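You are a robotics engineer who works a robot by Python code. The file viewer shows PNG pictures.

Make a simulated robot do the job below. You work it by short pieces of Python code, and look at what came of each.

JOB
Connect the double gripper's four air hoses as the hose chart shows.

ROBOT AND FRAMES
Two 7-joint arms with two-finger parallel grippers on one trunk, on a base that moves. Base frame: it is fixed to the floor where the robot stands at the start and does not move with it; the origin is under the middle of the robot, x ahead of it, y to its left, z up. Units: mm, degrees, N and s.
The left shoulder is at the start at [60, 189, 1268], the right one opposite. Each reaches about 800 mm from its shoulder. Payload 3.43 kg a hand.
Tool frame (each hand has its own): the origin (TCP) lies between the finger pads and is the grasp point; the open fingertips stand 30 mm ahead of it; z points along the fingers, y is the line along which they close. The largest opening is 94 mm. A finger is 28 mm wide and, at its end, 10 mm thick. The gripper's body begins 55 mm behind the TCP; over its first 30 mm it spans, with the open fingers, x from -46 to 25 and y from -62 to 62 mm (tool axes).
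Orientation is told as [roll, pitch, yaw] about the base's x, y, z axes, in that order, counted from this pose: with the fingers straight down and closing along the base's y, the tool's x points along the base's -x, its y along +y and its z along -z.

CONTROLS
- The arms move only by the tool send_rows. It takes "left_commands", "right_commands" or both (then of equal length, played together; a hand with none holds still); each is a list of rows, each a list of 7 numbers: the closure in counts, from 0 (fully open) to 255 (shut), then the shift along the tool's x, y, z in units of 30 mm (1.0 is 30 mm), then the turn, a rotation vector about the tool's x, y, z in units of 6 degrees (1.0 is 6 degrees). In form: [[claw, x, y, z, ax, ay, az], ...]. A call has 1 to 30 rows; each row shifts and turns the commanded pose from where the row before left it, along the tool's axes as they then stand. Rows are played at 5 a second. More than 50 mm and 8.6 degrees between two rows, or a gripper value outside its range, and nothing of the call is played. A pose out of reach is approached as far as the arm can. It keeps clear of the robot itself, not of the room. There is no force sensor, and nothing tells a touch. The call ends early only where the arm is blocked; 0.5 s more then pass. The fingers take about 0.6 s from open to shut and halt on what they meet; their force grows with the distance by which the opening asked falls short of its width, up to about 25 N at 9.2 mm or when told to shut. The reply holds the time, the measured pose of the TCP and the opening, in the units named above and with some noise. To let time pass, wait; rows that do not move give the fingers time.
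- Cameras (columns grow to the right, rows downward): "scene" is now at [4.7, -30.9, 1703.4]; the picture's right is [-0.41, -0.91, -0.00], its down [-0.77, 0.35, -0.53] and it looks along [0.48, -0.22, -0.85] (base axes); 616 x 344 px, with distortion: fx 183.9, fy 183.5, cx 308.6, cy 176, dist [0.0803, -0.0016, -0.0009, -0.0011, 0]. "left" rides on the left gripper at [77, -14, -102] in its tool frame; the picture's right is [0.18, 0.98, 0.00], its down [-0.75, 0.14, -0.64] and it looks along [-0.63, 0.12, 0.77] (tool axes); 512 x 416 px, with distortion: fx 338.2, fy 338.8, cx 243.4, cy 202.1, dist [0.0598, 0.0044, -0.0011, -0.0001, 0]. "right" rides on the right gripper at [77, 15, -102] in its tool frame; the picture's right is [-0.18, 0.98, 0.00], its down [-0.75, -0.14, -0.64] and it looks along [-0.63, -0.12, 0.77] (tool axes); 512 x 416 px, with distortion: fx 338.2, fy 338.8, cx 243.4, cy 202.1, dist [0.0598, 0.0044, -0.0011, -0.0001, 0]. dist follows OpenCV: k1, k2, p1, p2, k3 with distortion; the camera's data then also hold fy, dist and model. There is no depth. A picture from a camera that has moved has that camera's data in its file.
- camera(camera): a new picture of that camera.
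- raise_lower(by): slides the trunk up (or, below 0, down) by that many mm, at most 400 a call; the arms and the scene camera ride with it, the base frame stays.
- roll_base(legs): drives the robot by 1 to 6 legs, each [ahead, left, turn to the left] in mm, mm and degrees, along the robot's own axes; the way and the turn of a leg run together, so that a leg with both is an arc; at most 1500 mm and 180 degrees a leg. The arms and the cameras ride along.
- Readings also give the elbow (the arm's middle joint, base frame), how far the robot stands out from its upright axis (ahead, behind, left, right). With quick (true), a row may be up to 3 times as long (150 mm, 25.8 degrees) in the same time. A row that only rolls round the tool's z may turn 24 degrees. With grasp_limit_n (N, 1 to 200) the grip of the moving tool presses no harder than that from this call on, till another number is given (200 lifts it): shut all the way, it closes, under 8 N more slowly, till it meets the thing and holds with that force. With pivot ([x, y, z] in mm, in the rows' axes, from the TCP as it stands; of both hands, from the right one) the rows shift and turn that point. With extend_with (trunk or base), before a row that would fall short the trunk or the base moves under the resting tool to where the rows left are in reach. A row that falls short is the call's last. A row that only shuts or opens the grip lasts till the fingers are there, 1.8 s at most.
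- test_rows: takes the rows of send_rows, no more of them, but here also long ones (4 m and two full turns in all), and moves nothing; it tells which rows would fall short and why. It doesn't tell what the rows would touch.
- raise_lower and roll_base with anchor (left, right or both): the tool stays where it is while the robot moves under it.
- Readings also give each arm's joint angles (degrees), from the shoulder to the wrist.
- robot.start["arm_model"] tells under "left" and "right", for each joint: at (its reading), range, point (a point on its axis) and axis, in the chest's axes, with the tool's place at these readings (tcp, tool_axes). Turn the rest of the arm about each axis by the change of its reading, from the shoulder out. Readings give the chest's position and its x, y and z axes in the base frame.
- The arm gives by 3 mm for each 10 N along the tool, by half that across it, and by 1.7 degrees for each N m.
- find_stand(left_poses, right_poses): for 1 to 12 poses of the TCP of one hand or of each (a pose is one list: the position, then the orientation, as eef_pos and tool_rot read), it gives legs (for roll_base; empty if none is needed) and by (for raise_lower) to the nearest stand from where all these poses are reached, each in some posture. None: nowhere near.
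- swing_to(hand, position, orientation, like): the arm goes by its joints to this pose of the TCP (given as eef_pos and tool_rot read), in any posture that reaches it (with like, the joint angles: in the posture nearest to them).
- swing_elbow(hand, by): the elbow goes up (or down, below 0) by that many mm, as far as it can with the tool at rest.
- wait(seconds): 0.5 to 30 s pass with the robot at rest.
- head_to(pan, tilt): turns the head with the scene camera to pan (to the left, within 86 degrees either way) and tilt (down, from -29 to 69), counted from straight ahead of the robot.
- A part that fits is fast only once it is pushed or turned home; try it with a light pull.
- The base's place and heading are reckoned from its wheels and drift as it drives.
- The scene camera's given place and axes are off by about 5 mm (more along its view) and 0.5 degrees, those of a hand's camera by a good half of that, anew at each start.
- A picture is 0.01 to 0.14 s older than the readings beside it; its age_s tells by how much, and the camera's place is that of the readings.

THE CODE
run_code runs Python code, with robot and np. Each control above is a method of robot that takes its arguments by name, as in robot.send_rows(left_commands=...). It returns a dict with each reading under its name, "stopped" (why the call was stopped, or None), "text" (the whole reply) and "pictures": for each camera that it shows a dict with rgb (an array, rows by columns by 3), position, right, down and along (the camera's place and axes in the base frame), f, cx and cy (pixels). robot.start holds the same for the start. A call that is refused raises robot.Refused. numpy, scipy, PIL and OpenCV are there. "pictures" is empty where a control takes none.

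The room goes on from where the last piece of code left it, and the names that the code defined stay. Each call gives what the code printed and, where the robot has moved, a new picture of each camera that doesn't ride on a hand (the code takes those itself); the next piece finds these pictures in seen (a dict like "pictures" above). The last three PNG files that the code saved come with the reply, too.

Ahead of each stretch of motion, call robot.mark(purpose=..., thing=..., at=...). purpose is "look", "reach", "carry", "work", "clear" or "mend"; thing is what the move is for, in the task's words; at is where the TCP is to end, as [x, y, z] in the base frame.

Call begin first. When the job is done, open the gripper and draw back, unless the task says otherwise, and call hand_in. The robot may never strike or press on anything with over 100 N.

Request:
begin()

```text
The code runs in /workdir/runs/start0.
time_s: 0.0
left_eef_pos: [282.5, -49.4, 1242.9]
left_tool_rot: [0.2, 0.0, 0.0]
left_opening: 94.1
left_joint angles: [-46.8, 10.2, -2.4, 117.8, 0.0, 54.4, 46.8]
left_elbow: [116.8, 127.3, 1574.6]
right_eef_pos: [64.5, -452.0, 1221.4]
right_tool_rot: [0.1, 0.1, 0.0]
right_opening: 94.0
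right_joint angles: [88.8, -0.7, 3.1, 130.1, 0.0, 47.5, -88.8]
right_elbow: [58.2, -230.7, 1584.5]
trunk travel left (down, up): [-840.0, 150.0]
robot x, y, heading: [-1.7, -0.2, -0.1]
stands out: [335.0, 230.0, 280.0, 514.0]
chest position: [-0.2, -1.6, 1268.6]
chest axes: [[1.0, 0.0, 0.0], [0.0, 1.0, 0.0011], [0.0, -0.0011, 1.0]]
head pan, tilt: [-24.2, 57.9]
at 0 s; pictures: scene
```

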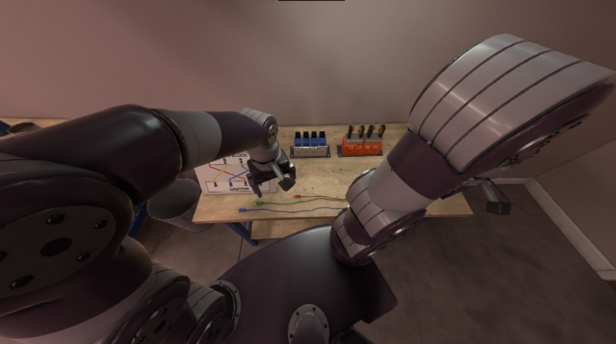

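```python
from PIL import Image
import cv2, json
print(robot.start.keys())
print(robot.start["arm_model"])
def save(p,name,scale=2):
    im=Image.fromarray(np.asarray(p['rgb']).astype(np.uint8))
    im=im.resize((int(im.width*scale),int(im.height*scale)),Image.LANCZOS); im.save(name)
P={}
for c in ['scene','left','right']:
    r=robot.camera(camera=c)
    P[c]=r['pictures'][c]
    print({k:v for k,v in P[c].items() if k!='rgb'})
    save(P[c],c+'.png',3 if c=='scene' else 2)
print(r['text'])
```

```text
dict_keys(['stopped', 'text', 'time_s', 'left_eef_pos', 'left_tool_rot', 'left_opening', 'left_joint angles', 'left_elbow', 'right_eef_pos', 'right_tool_rot', 'right_opening', 'right_joint angles', 'right_elbow', 'trunk travel left (down, up)', 'robot x, y, heading', 'stands out', 'chest position', 'chest axes', 'head pan, tilt', 'pictures', 'arm_model'])
{'left': {'at': [-46.85, 10.22, -2.37, 117.76, 0.0, 54.37, 46.84], 'range': [[-129.0, 129.0], [-18.0, 155.0], [-26.0, 95.0], [2.0, 147.0], [-164.0, 164.0], [-115.0, 55.0], [-172.0, 172.0]], 'point': [[59.9, 190.2, -99.8], [59.9, 190.3, 0.2], [79.2, 169.9, 156.5], [117.5, 129.2, 309.0], [179.5, 63.1, 286.9], [281.7, -46.1, 179.9], [281.7, -46.2, 109.9]], 'axis': [[0.0, 0.0011, 1.0], [0.7295, 0.6839, -0.0007], [0.7295, 0.6839, -0.0007], [0.7295, 0.6839, -0.0007], [-0.556, 0.5937, 0.5817], [0.7295, 0.684, -0.0008], [-0.0001, 0.0013, 1.0]], 'slides': [False, False, False, False, False, False, False], 'tcp': [281.8, -46.4, -25.1], 'tool_axes': [[-1.0, 0.0001, -0.0001], [0.0001, 1.0, -0.0013], [0.0001, -0.0013, -1.0]]}, 'right': {'at': [88.81, -0.73, 3.07, 130.13, -0.01, 47.54, -88.81], 'range': [[-129.0, 129.0], [-18.0, 155.0], [-26.0, 95.0], [2.0, 147.0], [-164.0, 164.0], [-115.0, 55.0], [-172.0, 172.0]], 'point': [[59.9, -187.5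, -99.4], [59.9, -187.4, 0.6], [59.9, -185.2, 159.4], [60.7, -226.1, 316.6], [62.6, -313.4, 283.9], [65.4, -449.2, 159.9], [65.4, -449.2, 89.9]], 'axis': [[0.0, -0.0011, -1.0], [0.9998, 0.0208, 0.0], [0.9998, 0.0208, 0.0], [0.9998, 0.0208, 0.0], [0.0154, -0.7383, -0.6743], [0.9998, 0.0209, -0.0001], [-0.0001, -0.001, -1.0]], 'slides': [False, False, False, False, False, False, False], 'tcp': [65.4, -449.4, -45.1], 'tool_axes': [[-1.0, -0.0001, 0.0001], [-0.0001, 1.0, -0.001], [-0.0001, -0.001, -1.0]]}}
{'position': array([   4.7,  -30.9, 1703.4]), 'right': array([-0.4097, -0.9122, -0.001 ]), 'down': array([-0.7731,  0.3478, -0.5304]), 'along': array([ 0.4842, -0.2165, -0.8477]), 'f': 183.9, 'cx': 308.6, 'cy': 176.0, 'fy': 183.5, 'dist': array([ 0.0803, -0.0016, -0.0009, -0.0011,  0.    ]), 'model': 'radial', 'age_s': 0.028}
{'position': array([ 204.2,  -63.8, 1344.5]), 'right': array([-0.1827,  0.9831,  0.    ]), 'down': array([0.7543, 0.1402, 0.6415]), 'along': array([ 0.6307,  0.1172, -0.7672]), 'f': 338.2, 'cx': 243.4, 'cy': 202.1, 'fy': 338.8, 'dist': array([ 0.0598,  0.0044, -0.0011, -0.0001,  0.    ]), 'model': 'radial', 'age_s': 0.039}
{'position': array([ -13.5, -438.4, 1321.9]), 'right': array([0.1842, 0.9829, 0.0024]), 'down': array([ 0.7541, -0.1428,  0.6411]), 'along': array([ 0.6304, -0.1164, -0.7674]), 'f': 338.2, 'cx': 243.4, 'cy': 202.1, 'fy': 338.8, 'dist': array([ 0.0598,  0.0044, -0.0011, -0.0001,  0.    ]), 'model': 'radial', 'age_s': 0.033}
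taken
at 0 s; pictures: scene.png, left.png, right.png
```

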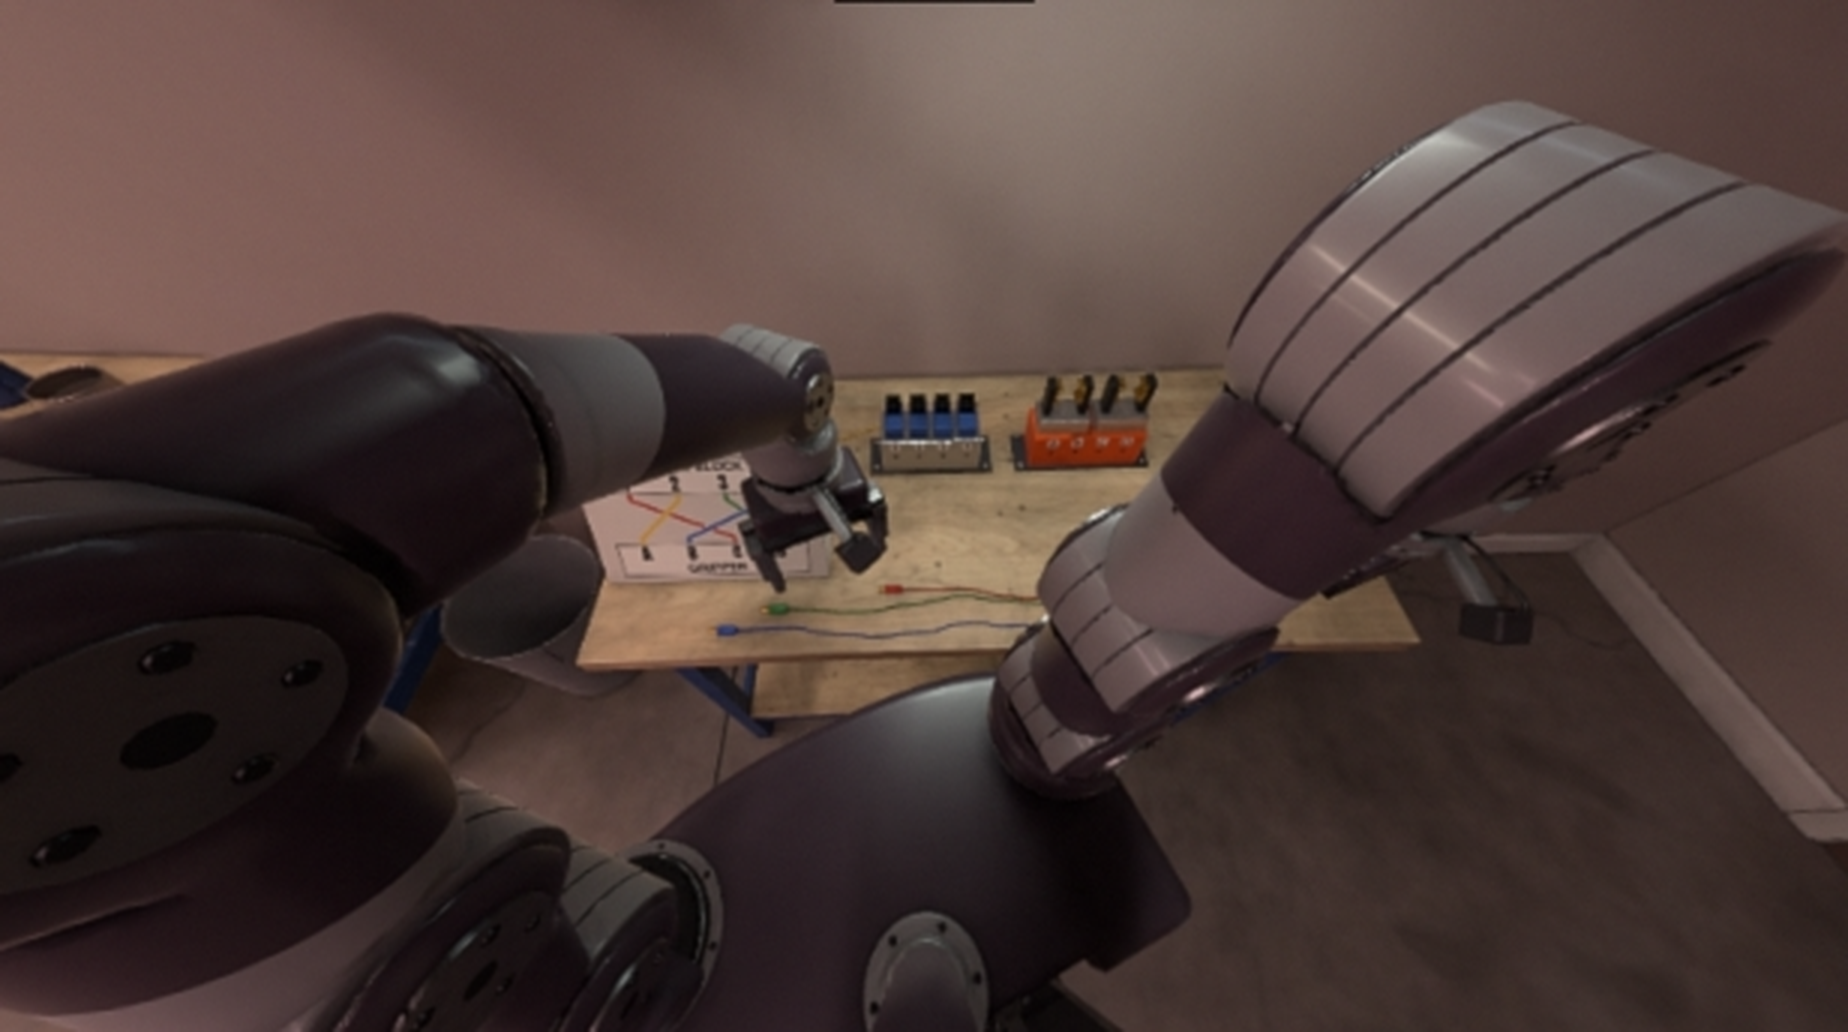

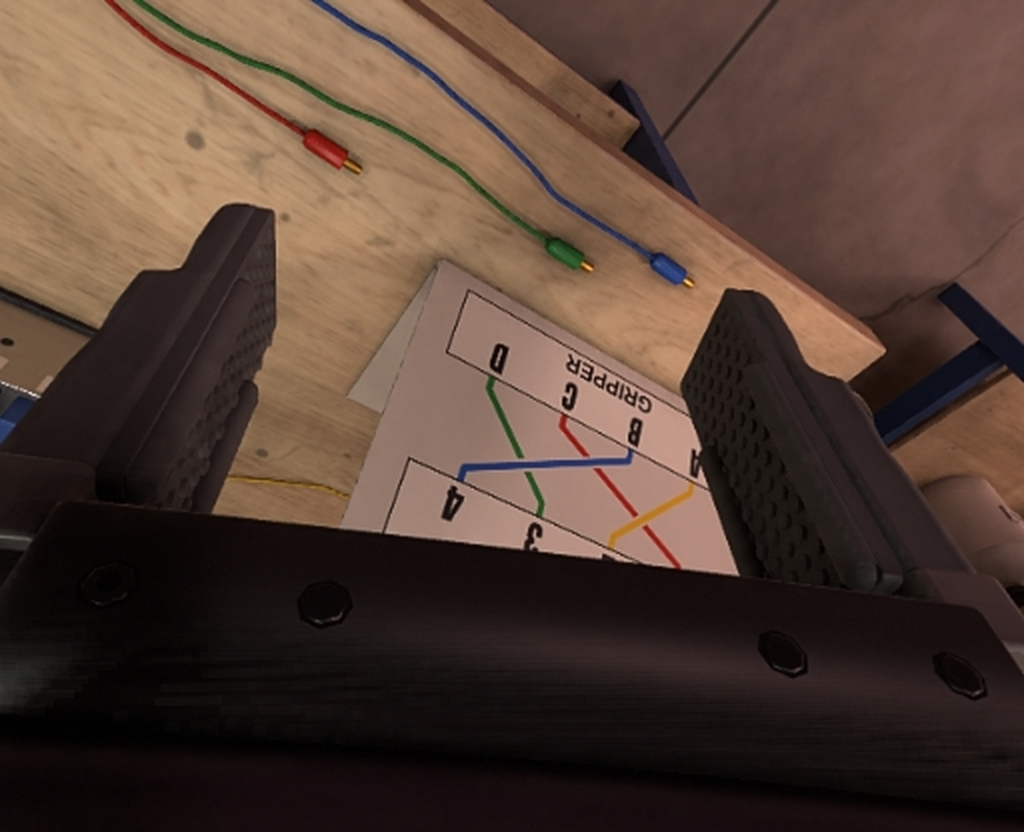

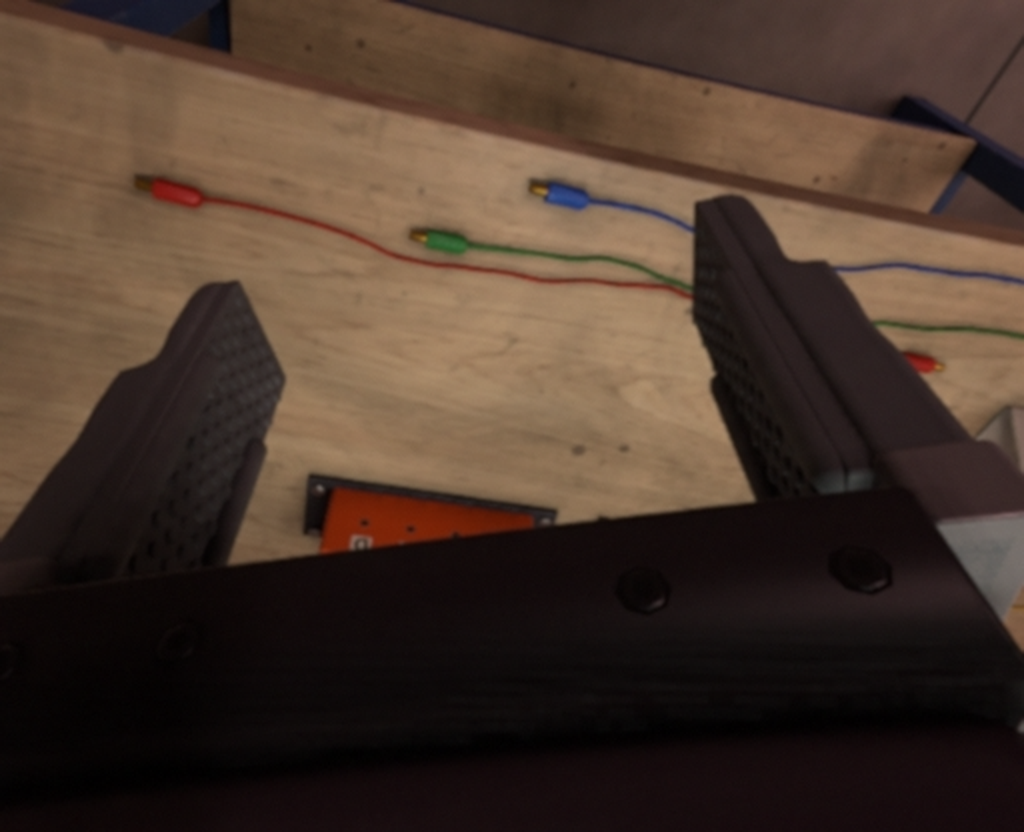

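```python
def crop(p,box,name,scale=6):
    im=Image.fromarray(np.asarray(p['rgb']).astype(np.uint8)).crop(box)
    im=im.resize((int(im.width*scale),int(im.height*scale)),Image.BICUBIC); im.save(name)
def ray(p,u,v):
    K=np.array([[p['f'],0,p['cx']],[0,p.get('fy',p['f']),p['cy']],[0,0,1]])
    x=cv2.undistortPointsIter(np.array([[[u,v]]],float),K,np.array(p['dist'],float),None,None,(3,100,1e-9))[0,0]
    d=x[0]*np.array(p['right'])+x[1]*np.array(p['down'])+np.array(p['along'])
    return np.array(p['position'],float),d/np.linalg.norm(d)
def onz(p,u,v,z):
    o,d=ray(p,u,v); return o+d*(z-o[2])/d[2]
def tri(obs):
    A=np.zeros((3,3));b=np.zeros(3);rs=[]
    for p,u,v in obs:
        o,d=ray(p,u,v);M=np.eye(3)-np.outer(d,d);A+=M;b+=M@o;rs.append((o,d))
    X=np.linalg.solve(A,b)
    return X,[round(float(np.linalg.norm(np.cross(X-o,d))),1) for o,d in rs]
def proj(p,X):
    X=np.atleast_2d(np.array(X,float))-np.array(p['position'])
    c=np.stack([X@p['right'],X@p['down'],X@p['along']],1)
    K=np.array([[p['f'],0,p['cx']],[0,p.get('fy',p['f']),p['cy']],[0,0,1]])
    return cv2.projectPoints(c,np.zeros(3),np.zeros(3),K,np.array(p['dist'],float))[0][:,0]
crop(P['scene'],(180,110,410,230),'a.png',8)
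crop(P['scene'],(280,115,400,170),'b.png',14)
print(tri([(P['scene'],891/3,589/3),(P['left'],326/2,148/2),(P['right'],917/2,360/2)]))
print(tri([(P['scene'],776/3,609/3),(P['left'],565/2,252/2)]))
print(tri([(P['scene'],727/3,630/3),(P['left'],668/2,268/2)]))
```

```text
(array([ 398.78661164, -144.13230968,  849.90301919]), [5.1, 2.2, 3.5])
(array([436.07108205,  40.52623344, 870.46858098]), [2.1, 2.1])
(array([428.72677   , 118.08553161, 881.17941899]), [1.0, 1.0])
at 0 s; pictures: a.png, b.png
```

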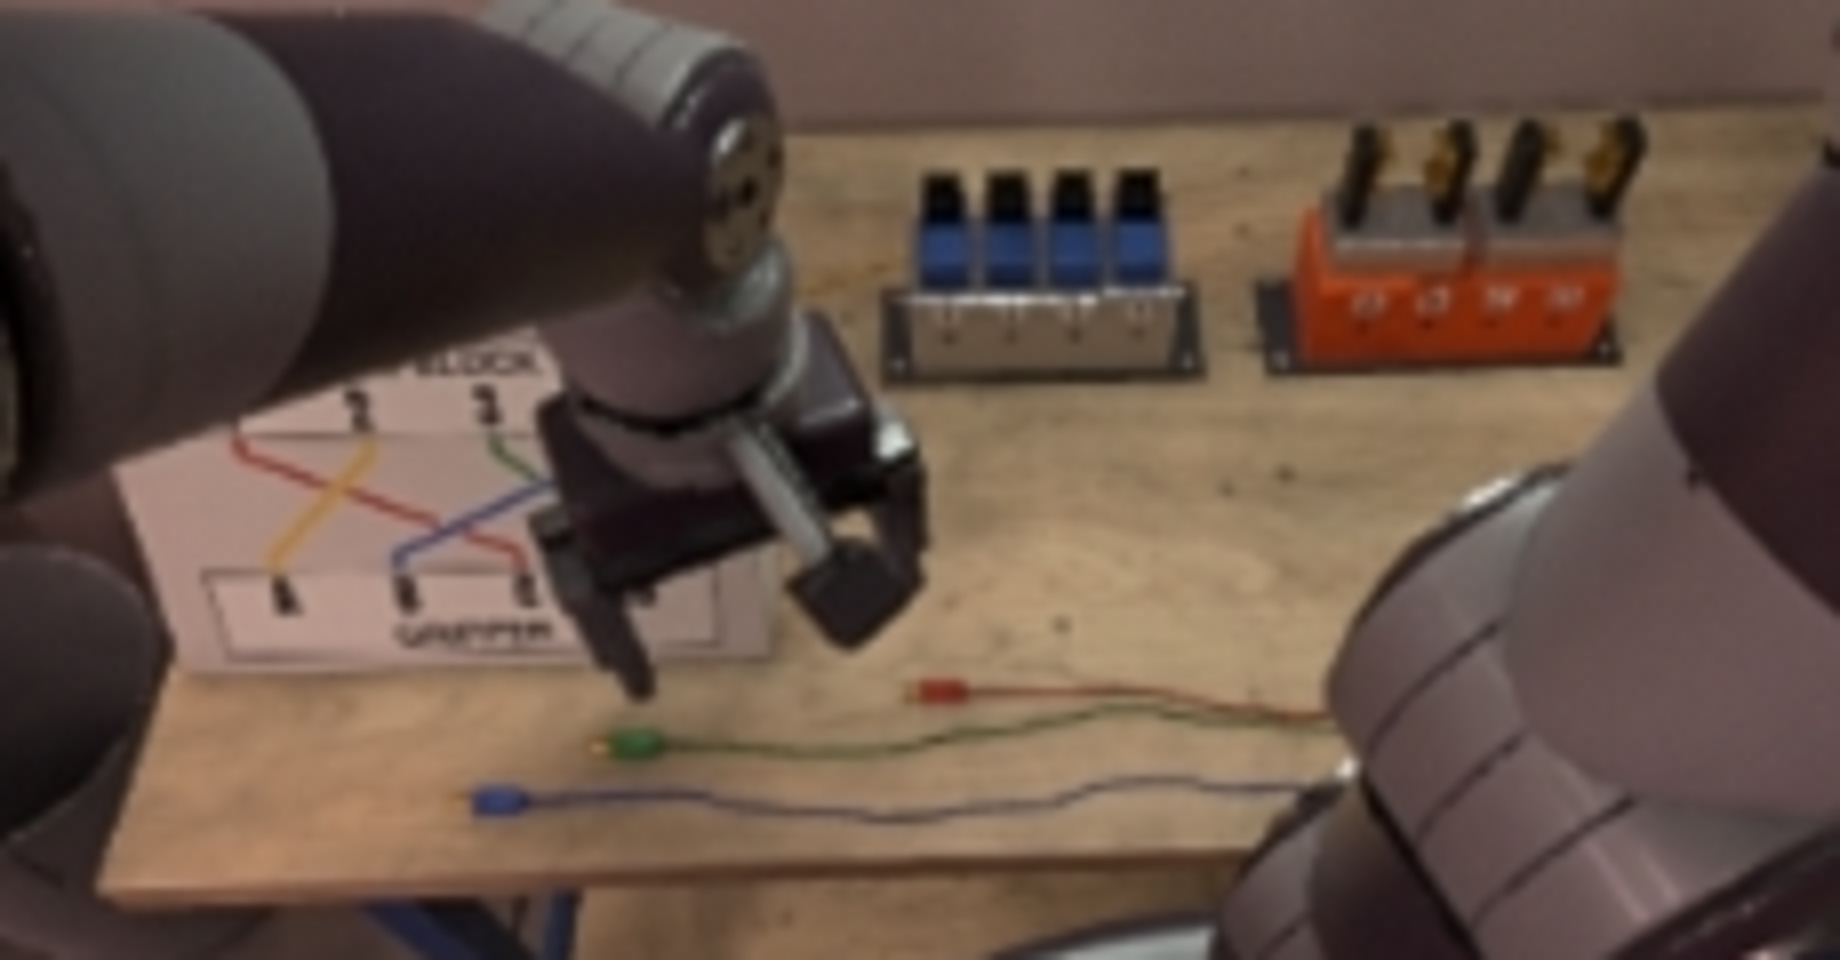

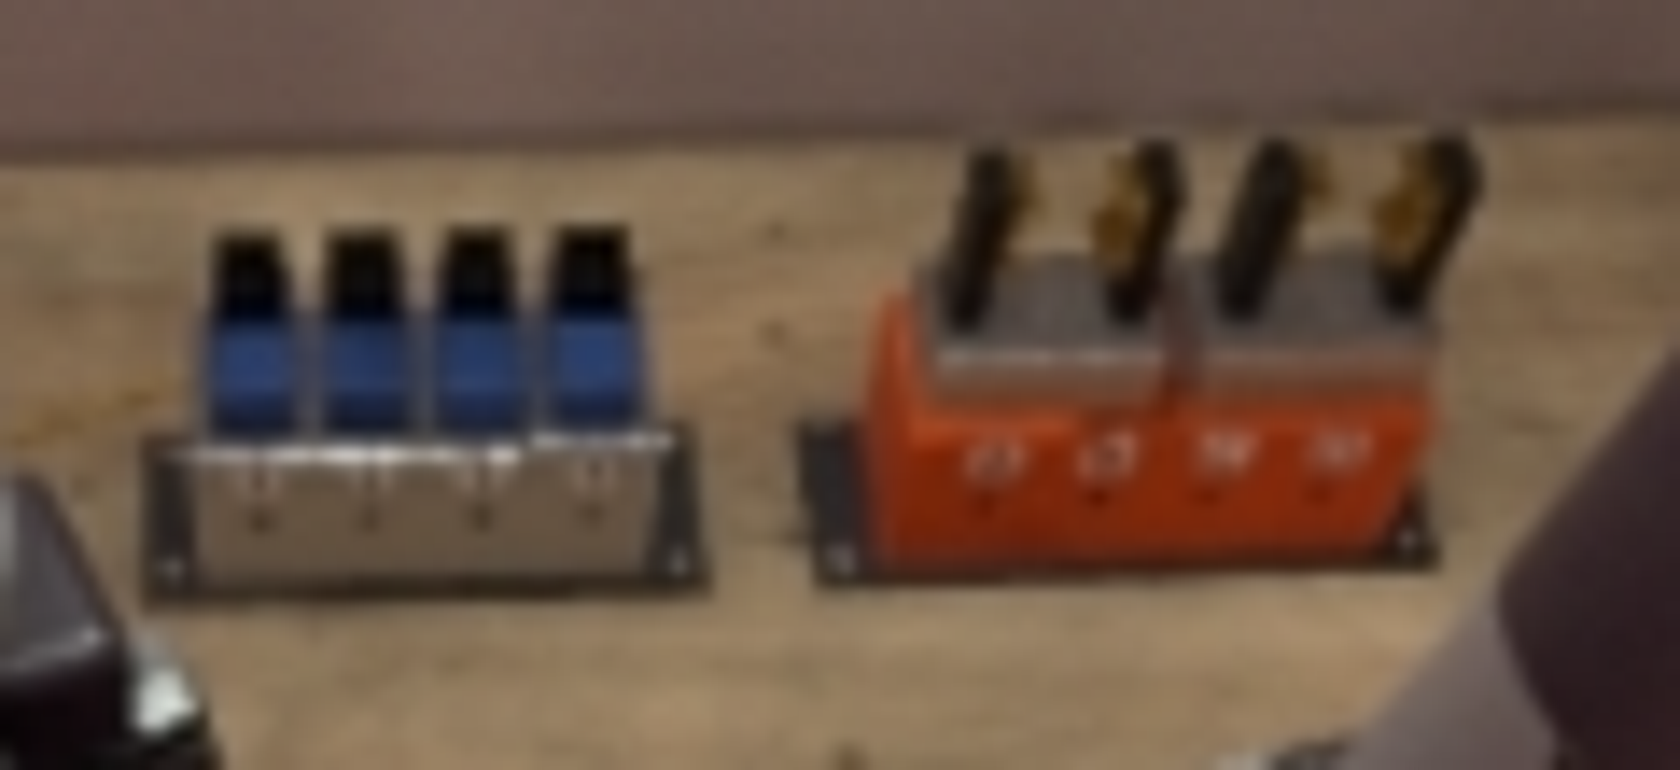

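```python
np.set_printoptions(precision=1,suppress=True)
S,L,R=P['scene'],P['left'],P['right']
# common features
print('knot',tri([(S,180+1062/8,110+624/8),(L,195/2,139/2)]))
print('knot2',tri([(S,180+1227/8,110+489/8),(R,623/2,448/2)]))
print('knot3',tri([(S,180+1286/8,110+473/8),(R,578/2,450/2)]))
print('red LR',tri([(L,354/2,167/2),(R,940/2,368/2)]))
print('chart corner',tri([(S,180+770/8,110+657/8),(L,441/2,261/2)]))
print('table corner',tri([(S,180+102/8,110+885/8),(L,884/2,349/2)]))
print('screw',tri([(S,280+1410/14,115+540/14),(R,319/2,490/2)]))
for z in [850]:
  for n,(p,u,v) in dict(yl1=(L,115,239.5),yl2=(L,175,246.5),yS=(S,280+40/14,115+430/14),vbL=(S,280+145/14,115+608/14),vbR=(S,280+708/14,115+592/14),gL=(S,280+815/14,115+588/14),gR=(S,280+1440/14,115+573/14),
     cornerL=(S,578/3,665/3),cornerR=(S,1420/3,641/3),back1=(S,850/3,378/3),back2=(S,1220/3,367/3),redR=(R,88,96),grnR=(R,222,120),bluR=(R,283,97),redL=(L,163,74),grnL=(L,282,126),bluL=(L,334,134)).items():
    print(n,onz(p,u,v,z))
crop(L,(0,130,260,290),'a.png',6)
```

```text
knot (array([ 407.2, -233.9,  860.5]), [3.0, 3.0])
knot2 (array([ 470.2, -391.6,  835.1]), [2.8, 2.8])
knot3 (array([ 464.9, -435.8,  835.2]), [3.1, 3.1])
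red LR (array([ 405.9, -124.7,  851.3]), [0.2, 0.2])
chart corner (array([431.1, -53.8, 922.1]), [0.2, 0.2])
table corner (array([480.1, 332.4, 862.6]), [1.4, 1.4])
screw (array([ 465.8, -704.7,  838.5]), [0.9, 0.9])
yl1 [ 759.1 -232.2  850. ]
yl2 [ 758.6 -109.1  850. ]
yS [ 754.7 -195.4  850. ]
vbL [ 645.8 -201.6  850. ]
vbR [ 557.3 -418.7  850. ]
gL [ 540.8 -460.2  850. ]
gR [ 440.8 -697.5  850. ]
cornerL [483.9 338.9 850. ]
cornerR [  -7.6 -857.6  850. ]
back1 [ 912.2 -256.6  850. ]
back2 [ 605.8 -996.7  850. ]
redR [ 140.9 -690.5  850. ]
grnR [ 210.1 -512.   850. ]
bluR [ 191.8 -417.9  850. ]
redL [ 396.8 -145.3  850. ]
grnL [443.8  43.5 850. ]
bluL [442.6 130.  850. ]
at 0 s; pictures: a.png
```

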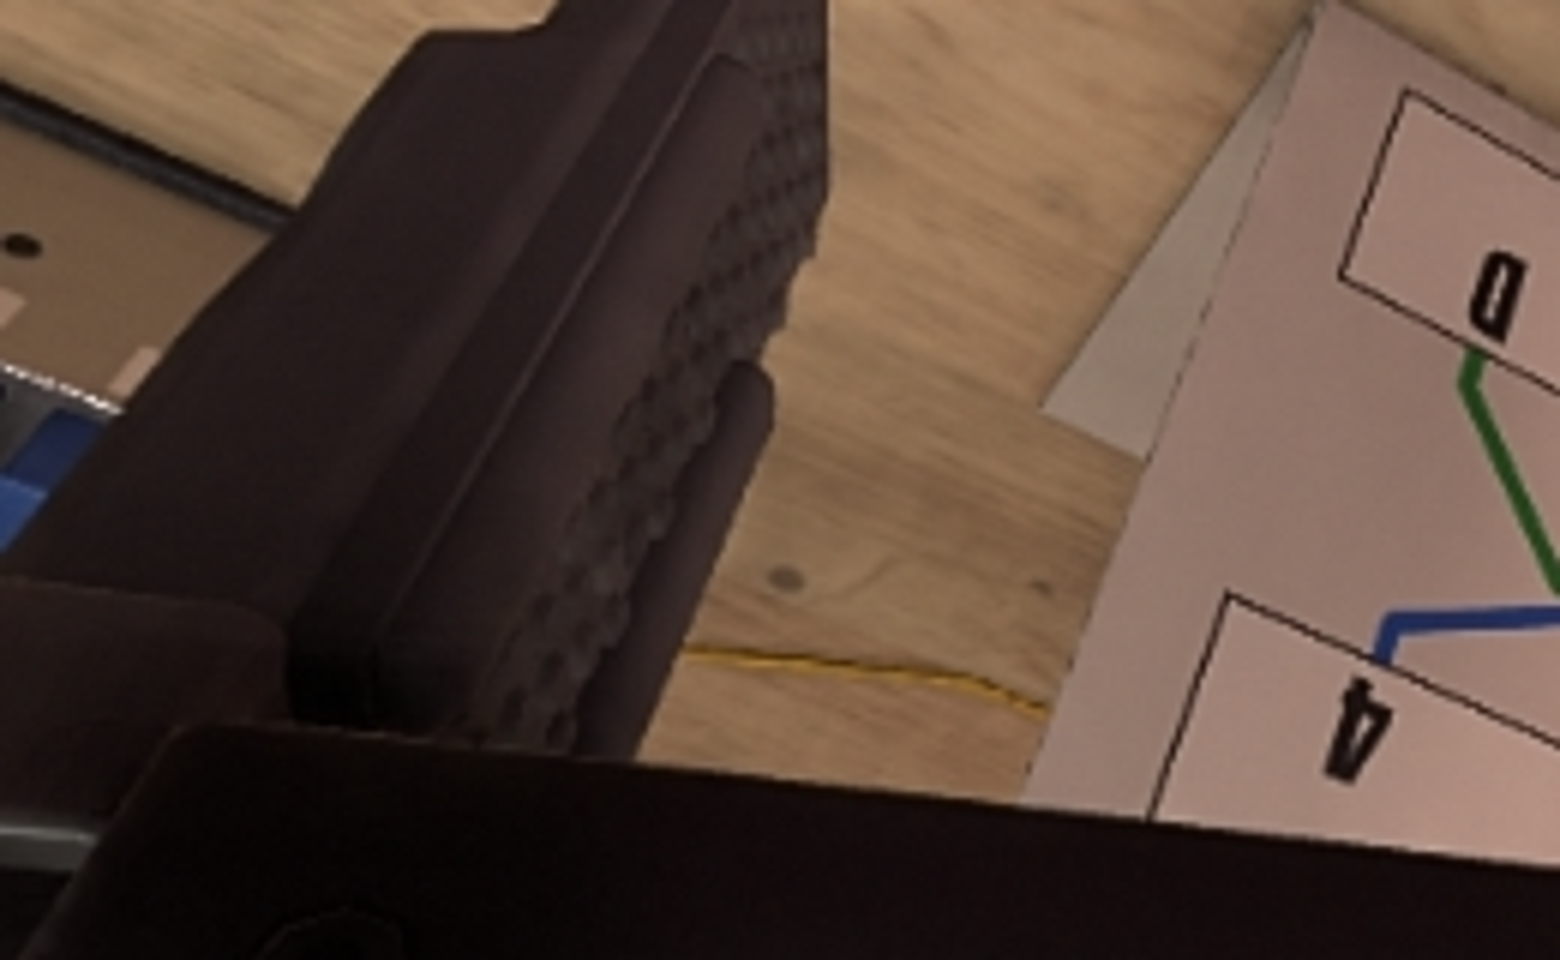

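```python
from scipy.spatial.transform import Rotation as Rot
from scipy.optimize import least_squares
R0=np.diag([-1.,1,-1])
def rpy2R(a): return Rot.from_euler('xyz',a,degrees=True).as_matrix()@R0
def R2rpy(M): return Rot.from_matrix(M@R0.T).as_euler('xyz',degrees=True)
AM=robot.start['arm_model']
def fk(h,q,allp=False):
    m=AM[h];M=np.eye(3);t=np.zeros(3);pts=[]
    for i in range(7):
        a=np.array(m['axis'][i]);a=a/np.linalg.norm(a);p=np.array(m['point'][i])
        pts.append(M@p+t)
        Ri=Rot.from_rotvec(a*np.radians(q[i]-m['at'][i])).as_matrix()
        t=M@(p-Ri@p)+t;M=M@Ri
    o=(M@np.array(m['tcp'])+t, M@np.array(m['tool_axes']).T)
    return o+(pts,) if allp else o
def ik(h,pos,M,q0=None,w=0.02):
    m=AM[h];rg=np.array(m['range'],float);q0=np.clip(np.array(m['at'] if q0 is None else q0,float),rg[:,0]+.1,rg[:,1]-.1)
    mid=rg.mean(1);hw=(rg[:,1]-rg[:,0])/2
    def f(q):
        p,A=fk(h,q);return np.r_[p-pos,200*Rot.from_matrix(A@M.T).as_rotvec(),w*10*((q-mid)/hw)**3]
    s=least_squares(f,q0,bounds=(rg[:,0],rg[:,1]))
    return s.x,np.linalg.norm(s.fun[:6])
HB=-22.3
nv=np.array([np.cos(np.radians(HB)),np.sin(np.radians(HB)),0]);uv=np.array([nv[1],-nv[0],0]);zv=np.array([0,0,1.])
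def B(n,u,z): return n*nv+u*uv+z*zv
def toB(X): X=np.array(X);return np.array([X@nv,X@uv,X[2]])
for n,(p,u,v) in dict(chS=(S,180+770/8,110+657/8),chL=(L,441/2,261/2),chSl=(S,180+183/8,110+672/8),foot=(L,174,198)).items(): print(n,toB(onz(p,u,v,850)))
for rn,ru,cz in [(0,170,1268),(50,170,1268),(50,170,1200),(50,170,1330)]:
  print(rn,ru,cz)
  for h,n,u,z,pit,yaw in [('left',360,-280,880,-20,90),('left',420,-10,880,-20,90),('left',655,-12,920,-20,0),('left',655,130,920,-20,0),('left',820,100,880,-20,-90),('left',820,100,880,0,-90),('left',700,-400,880,0,90),('right',393,580,880,-20,-90),('right',336,310,880,-20,-90),('right',655,280,920,-20,0),('right',820,100,880,0,-90)]:
    q,e=ik(h,np.array([n-rn,-(u-ru),z-cz]),rpy2R([0,pit,yaw]),[0,30,30,70,0,30,0])
    print('  ',h,n,u,yaw,q,round(e,1))
```

```text
chS [ 456.8 -127.   850. ]
chL [ 454.2 -130.   850. ]
chSl [ 460.3 -491.5  850. ]
foot [ 623.  -127.4  850. ]
0 170 1268
   left 360 -280 90 [ 32.3  36.3  69.9  55.4 -67.1  18.3 122. ] 0.0
   left 420 -10 90 [-12.6  66.5   8.8  99.1 116.4 -21.9 -14.8] 0.0
   left 655 -12 0 [-0.9 75.7  9.2 52.  -0.9 23.   1.7] 0.0
   left 655 130 0 [-16.   82.7   4.4  43.4 -10.7  30.7  24.3] 0.0
   left 820 100 -90 [ -5.  107.4 -12.3  19.6  23.8  40.3 -95.5] 144.3
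   left 820 100 -90 [ -9.  106.6 -12.3  19.6  -0.1  40.6 -81. ] 147.0
   left 700 -400 90 [ 30.7 106.6 -12.3  19.6  -0.1  43.3  59.3] 127.8
   right 393 580 -90 [ 24.6  38.8  67.3  54.3 -59.4  21.1 121.7] 0.0
   right 336 310 -90 [-23.1  59.1  20.2 107.7  93.3 -18.3  20.9] 0.0
   right 655 280 0 [-8.4 77.5  8.1 49.8 -6.7 25.  14. ] 0.0
   right 820 100 -90 [-18.7 106.5 -12.3  19.6   0.1  37.2 108.7] 172.6
50 170 1268
   left 360 -280 90 [ 37.2  28.7  78.2  59.8 -87.2  15.9 138.1] 0.0
   left 420 -10 90 [-14.5  61.3  16.4 105.8  95.1 -19.5  10. ] 0.0
   left 655 -12 0 [-1.  65.  15.6 68.4 -2.1 10.9  2.9] 0.0
   left 655 130 0 [-17.5  69.6  12.7  61.6 -19.7  18.   35.4] 0.0
   left 820 100 -90 [ -4.9 107.7 -12.3  19.6  23.4  45.6 -95.2] 106.8
   left 820 100 -90 [ -9.6 106.7 -12.3  19.6  -0.1  45.9 -80.4] 110.0
   left 700 -400 90 [ 32.8 106.8 -12.3  19.6  -0.1  48.1  57.2] 96.3
   right 393 580 -90 [ 28.3  30.7  75.9  59.7 -77.4  17.9 137. ] 0.0
   right 336 310 -90 [-27.5  49.7  37.7 105.5  79.6 -17.9  39.9] 0.0
   right 655 280 0 [ -9.3  66.3  14.9  66.6 -14.   12.9  22.4] 0.0
   right 820 100 -90 [-19.9 106.6 -12.3  19.6   0.1  42.  109.9] 136.4
50 170 1200
   left 360 -280 90 [ 37.2  16.6  71.6  75.7 -77.   16.3 127.6] 0.0
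   left 420 -10 90 [-14.5  20.1  66.5  78.  -45.   28.  146.9] 0.0
   left 655 -12 0 [-1.  55.3 14.1 75.6 -1.5 15.1  2.4] 0.0
   left 655 130 0 [-17.6  59.7  11.6  68.9 -16.6  21.4  32. ] 0.0
   left 820 100 -90 [ -4.7 101.9 -12.3  19.6  22.2  52.7 -92.9] 93.6
   left 820 100 -90 [ -9.6 100.9 -12.3  19.6  -0.1  53.2 -80.4] 97.6
   left 700 -400 90 [ 32.8 100.5 -12.3  20.3  -0.1  55.   57.2] 84.1
   right 393 580 -90 [ 28.3  18.7  69.5  75.1 -69.   18.8 128.1] 0.0
   right 336 310 -90 [-27.5   9.7  75.1  88.3 -48.3  23.9 164.7] 0.0
   right 655 280 0 [ -9.3  56.5  13.5  73.8 -10.8  16.8  19.1] 0.0
   right 820 100 -90 [-19.9 101.  -12.3  19.6   0.1  48.7 109.9] 123.7
50 170 1330
   left 360 -280 90 [ 37.2  43.3  80.   44.5 -90.7  15.9 141.8] 0.0
   left 420 -10 90 [-14.5  74.   13.8  97.8  88.6 -19.4  16.8] 0.0
   left 655 -12 0 [-1.  75.7 15.6 59.2 -2.4  9.5  3.2] 0.0
   left 655 130 0 [-17.5  80.9  11.6  52.3 -20.7  17.1  36.4] 0.0
   left 820 100 -90 [ -5.2 112.8 -12.3  19.6  24.8  39.1 -97.6] 123.8
   left 820 100 -90 [ -9.6 111.9 -12.3  19.6  -0.1  39.2 -80.4] 126.2
   left 700 -400 90 [ 32.8 112.1 -12.3  19.6  -0.1  41.   57.2] 112.4
   right 393 580 -90 [ 28.3  45.   77.5  44.7 -80.3  17.7 140.1] 0.0
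   right 336 310 -90 [-27.5  65.6  31.6  99.2  69.4 -18.9  50.6] 0.0
   right 655 280 0 [ -9.3  77.1  14.6  57.4 -15.6  11.6  24.1] 0.0
   right 820 100 -90 [-19.9 111.6 -12.3  19.6   0.1  35.9 109.9] 152.7
at 0 s; pictures: none, as the robot has not moved
```

```python
X,e=tri([(S,753/3,714/3),(R,976/2,143/2),(L,641/2,125/2)]);print('shelf',toB(X),e)
X,e=tri([(S,766/3,737/3),(R,907/2,96/2),(L,620/2,80/2)]);print('leg',toB(X),e)
print(robot.find_stand(left_poses=[list(B(820,100,880))+[0,0,-90+HB]]))
print(robot.find_stand(left_poses=[list(B(655,0,920))+[0,-20,HB]],right_poses=[list(B(655,420,920))+[0,-20,HB]]))
crop(S,(200,200,480,344),'a.png',5)
```

```text
shelf [ 381.4 -407.3  239.8] [6.1, 3.4, 6.2]
leg [ 382.  -427.5  -24.8] [6.2, 1.8, 5.5]
{'stopped': None, 'text': 'legs: None\nby: None', 'legs': None, 'by': None, 'pictures': {}}
{'stopped': None, 'text': 'legs: [[0.0, -225.0, 0.0], [0.0, 0.0, -15.0]]\nby: -100.0', 'legs': [[0.0, -225.0, 0.0], [0.0, 0.0, -15.0]], 'by': -100.0, 'pictures': {}}
at 0 s; pictures: scene, a.png
```

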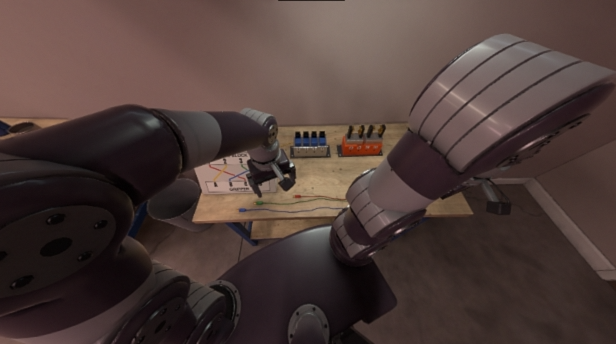

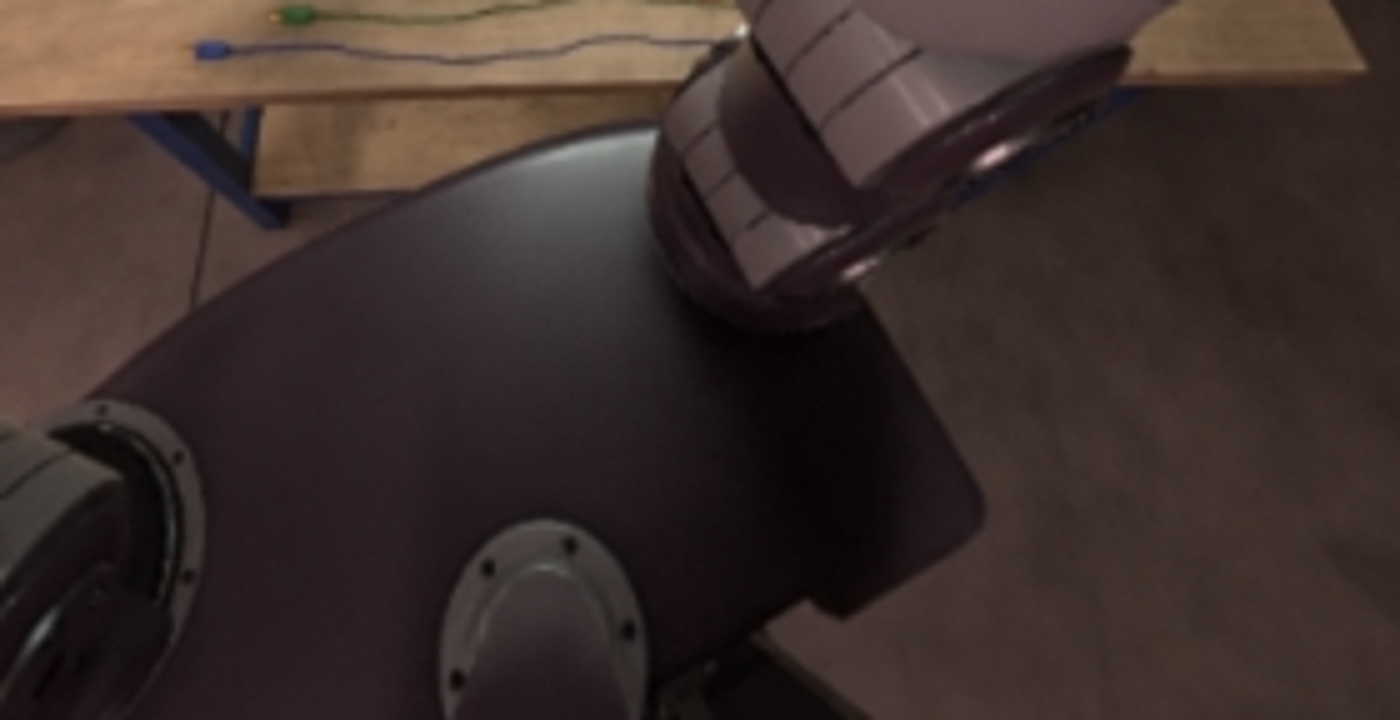

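```python
tgt=B(40,150,0)-np.array([-1.7,-0.2,0])
th=np.radians(HB)
loc=Rot.from_euler('z',-th/2).apply(tgt)/(np.sin(th/2)/(th/2))
print(loc)
robot.mark(purpose="reach",thing="air hoses",at=list(B(322,200,1243)))
r=robot.roll_base(legs=[[float(loc[0]),float(loc[1]),HB+0.1]])
print(r['text'])
r=robot.head_to(pan=0,tilt=52)
print(r['text'])
def snap(cs=('scene','left','right')):
    return {c:robot.camera(camera=c)['pictures'][c] for c in cs}
P1=snap()
crop(P1['scene'],(150,90,470,260),'a.png',6);save(P1['left'],'l.png');save(P1['right'],'r.png')
```

```text
[  11.9 -155.4    0. ]
time_s: 2.2
left_eef_pos: [225.6, -307.3, 1243.1]
left_tool_rot: [0.1, 0.0, -22.1]
left_opening: 94.1
left_joint angles: [-46.8, 10.1, -2.4, 117.9, 0.0, 54.4, 46.8]
left_elbow: [141.6, -83.1, 1577.0]
right_eef_pos: [-126.9, -599.3, 1220.8]
right_tool_rot: [0.1, 0.0, -22.1]
right_opening: 94.0
right_joint angles: [88.8, -0.8, 3.1, 130.2, 0.0, 47.6, -88.8]
right_elbow: [-47.9, -389.5, 1584.1]
trunk travel left (down, up): [-840.0, 150.0]
robot x, y, heading: [-19.9, -157.1, -21.9]
stands out: [334.0, 262.0, 280.0, 514.0]
chest position: [-19.5, -157.6, 1267.3]
chest axes: [[0.9263, -0.3767, 0.0], [0.3767, 0.9263, 0.0015], [-0.0006, -0.0014, 1.0]]
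head pan, tilt: [-24.2, 57.9]
time_s: 3.5
left_eef_pos: [225.6, -307.3, 1243.1]
left_tool_rot: [0.1, 0.0, -22.0]
left_opening: 94.1
left_joint angles: [-46.9, 10.2, -2.4, 117.8, -0.1, 54.4, 46.9]
left_elbow: [140.5, -82.0, 1578.5]
right_eef_pos: [-126.9, -599.3, 1220.8]
right_tool_rot: [0.1, 0.0, -22.1]
right_opening: 94.0
right_joint angles: [88.8, -0.7, 3.1, 130.1, 0.0, 47.6, -88.8]
right_elbow: [-47.9, -389.5, 1584.1]
trunk travel left (down, up): [-840.0, 150.0]
robot x, y, heading: [-19.9, -157.0, -21.9]
stands out: [335.0, 262.0, 280.0, 514.0]
chest position: [-19.3, -157.1, 1267.3]
chest axes: [[0.9263, -0.3767, 0.0], [0.3767, 0.9263, 0.0011], [-0.0004, -0.0011, 1.0]]
head pan, tilt: [0.0, 52.0]
at 3 s; pictures: scene, a.png, l.png, r.png
```

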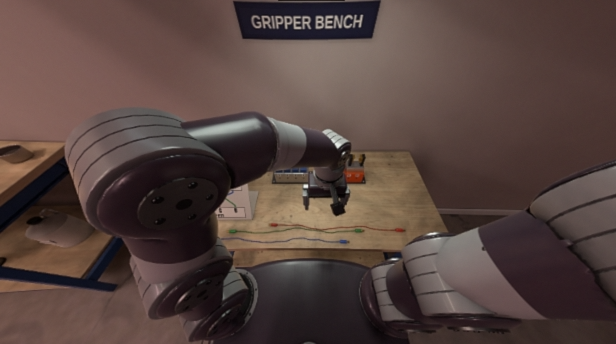

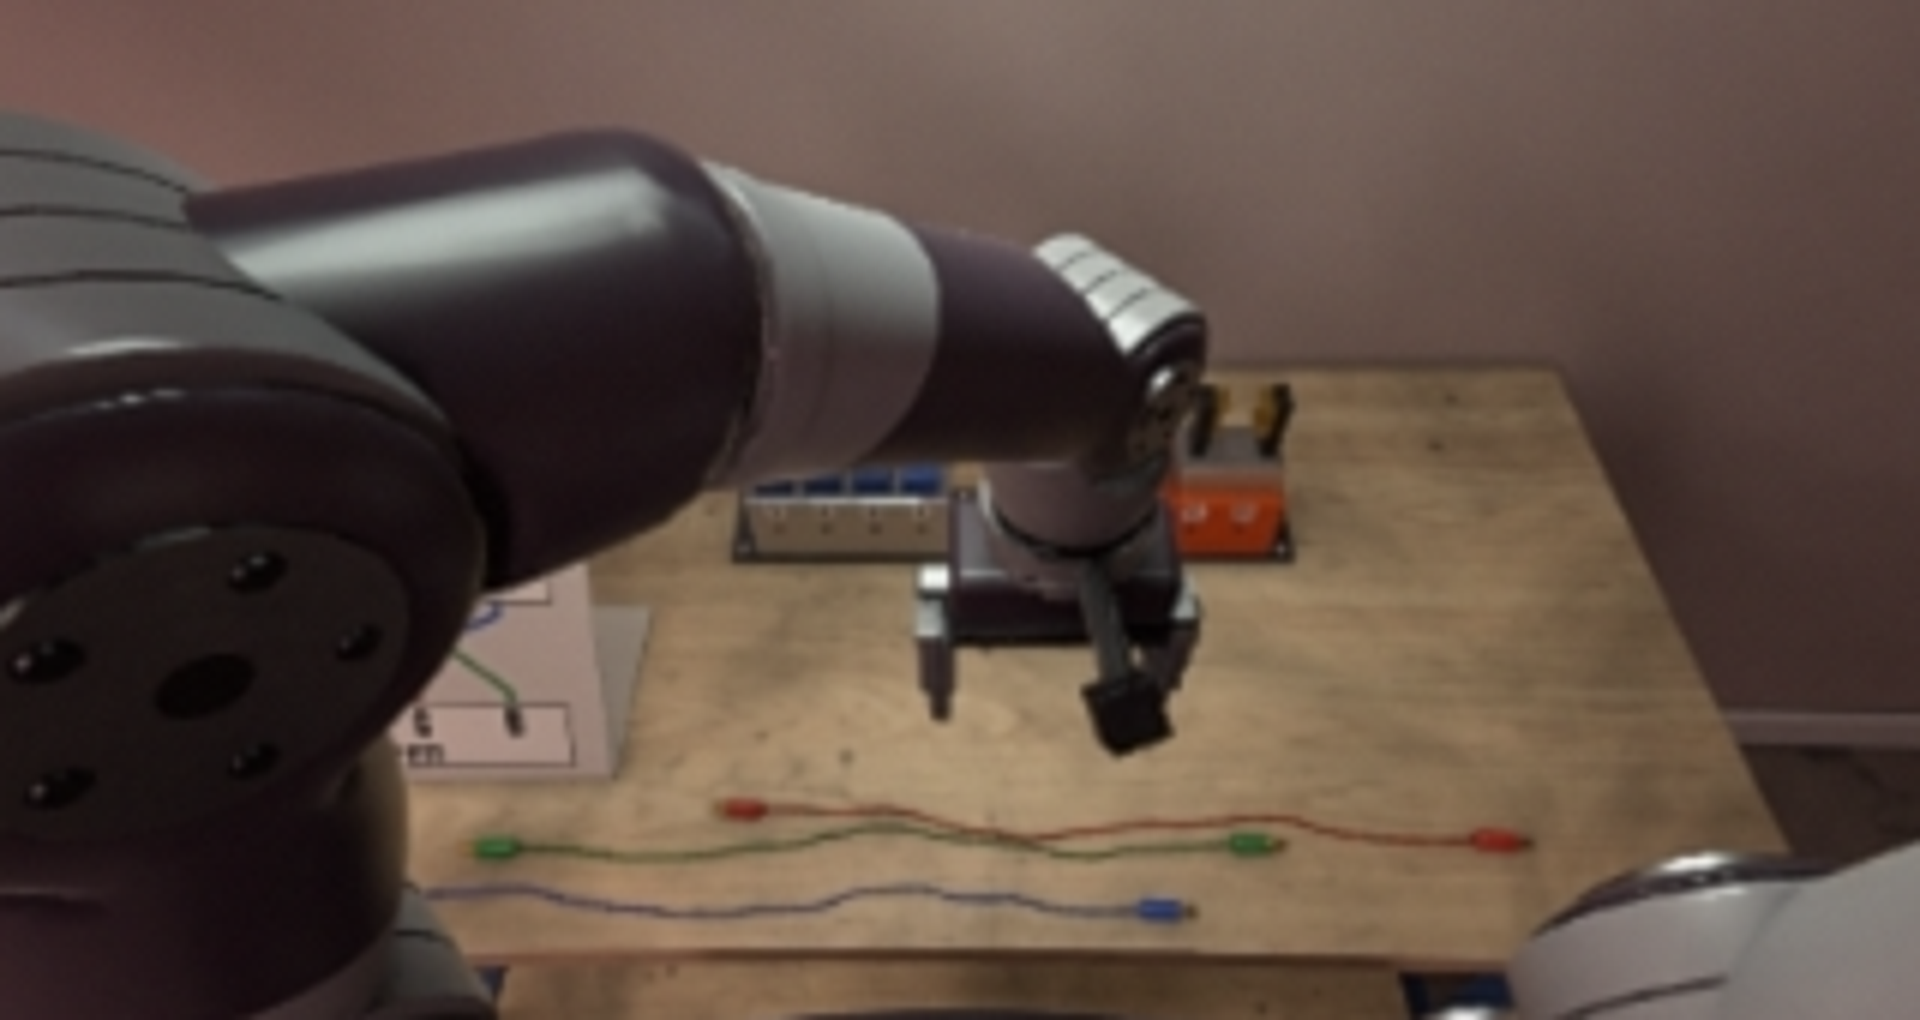

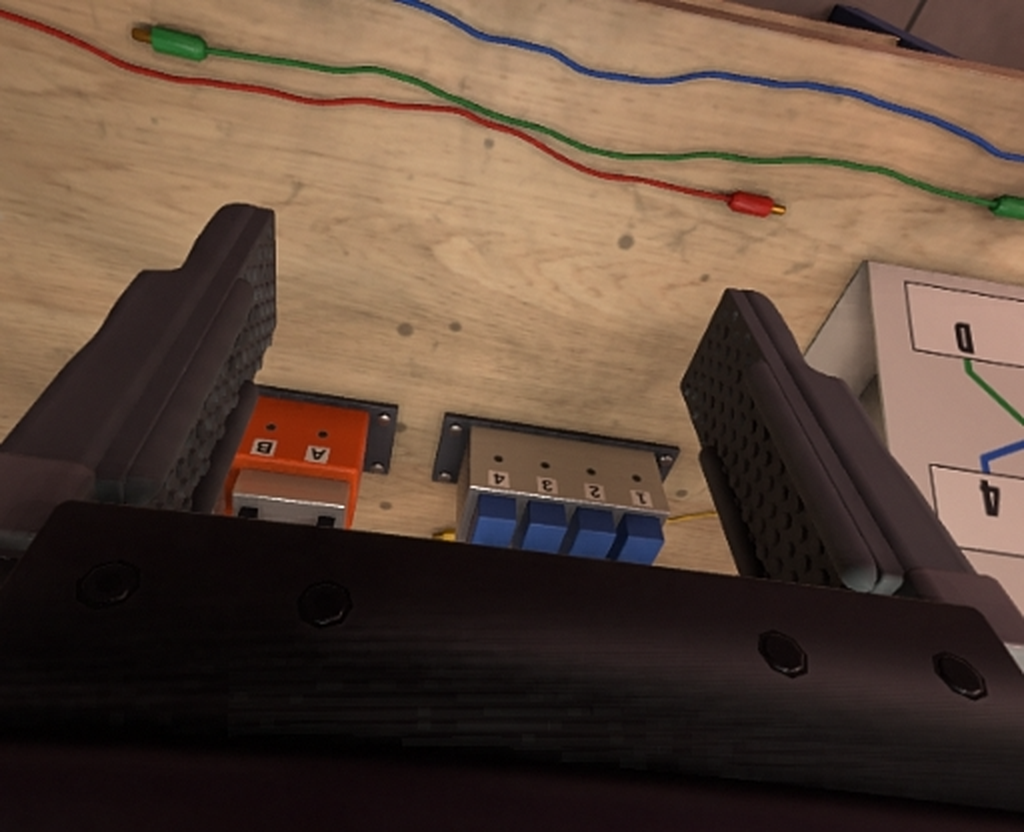

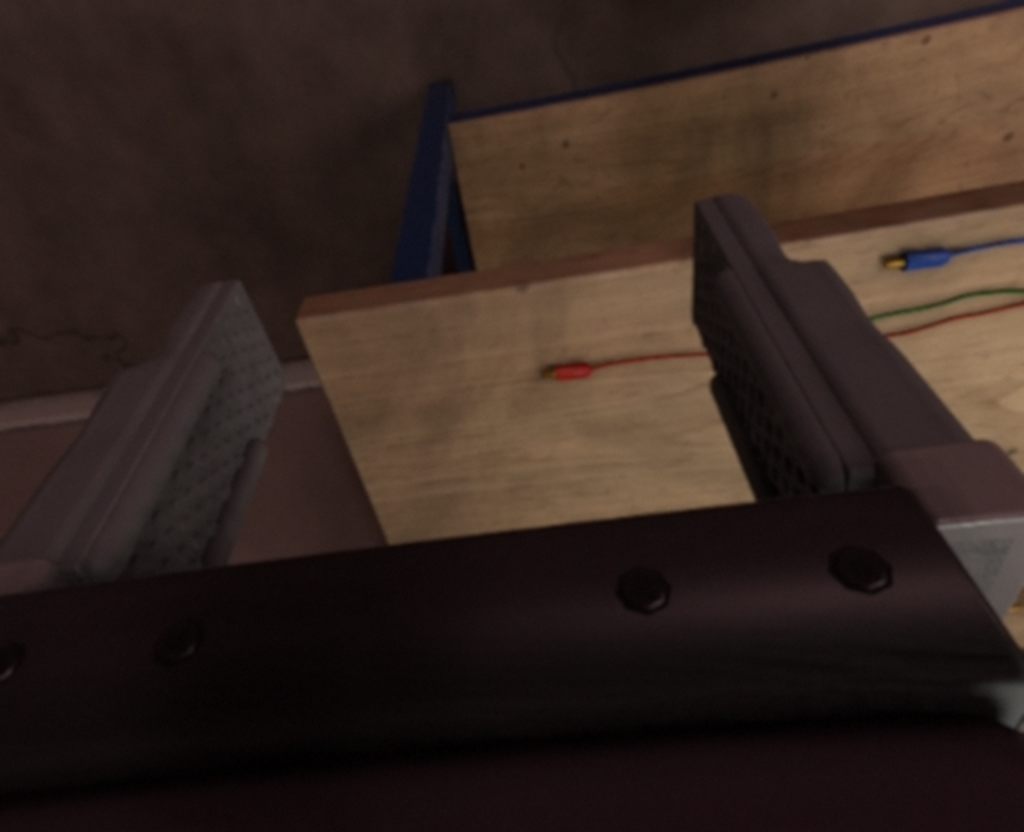

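```python
L1=P1['left'];R1=P1['right'];S1=P1['scene']
def tiles(items,name,scale=10,cols=3,rot=False):
    ims=[]
    for p,(u,v),h in items:
        u=int(round(u));v=int(round(v))
        im=Image.fromarray(np.asarray(p['rgb']).astype(np.uint8)).crop((u-h,v-h,u+h,v+h)).resize((2*h*scale,2*h*scale),Image.BICUBIC)
        ims.append(im.rotate(180) if rot else im)
    w=max(i.width for i in ims);rows=(len(ims)+cols-1)//cols
    o=Image.new('RGB',(w*min(cols,len(ims)),w*rows))
    for k,im in enumerate(ims):o.paste(im,((k%cols)*w,(k//cols)*w))
    o.save(name)
tiles([(L1,(85,22),28),(L1,(378,103),28),(L,(166,76),28),(L,(285,127),28),(L,(336,135),28),(R,(280,97),28)],'a.png')
crop(L1,(110,185,370,290),'b.png',7)
```

```text
at 3 s; pictures: a.png, b.png
```

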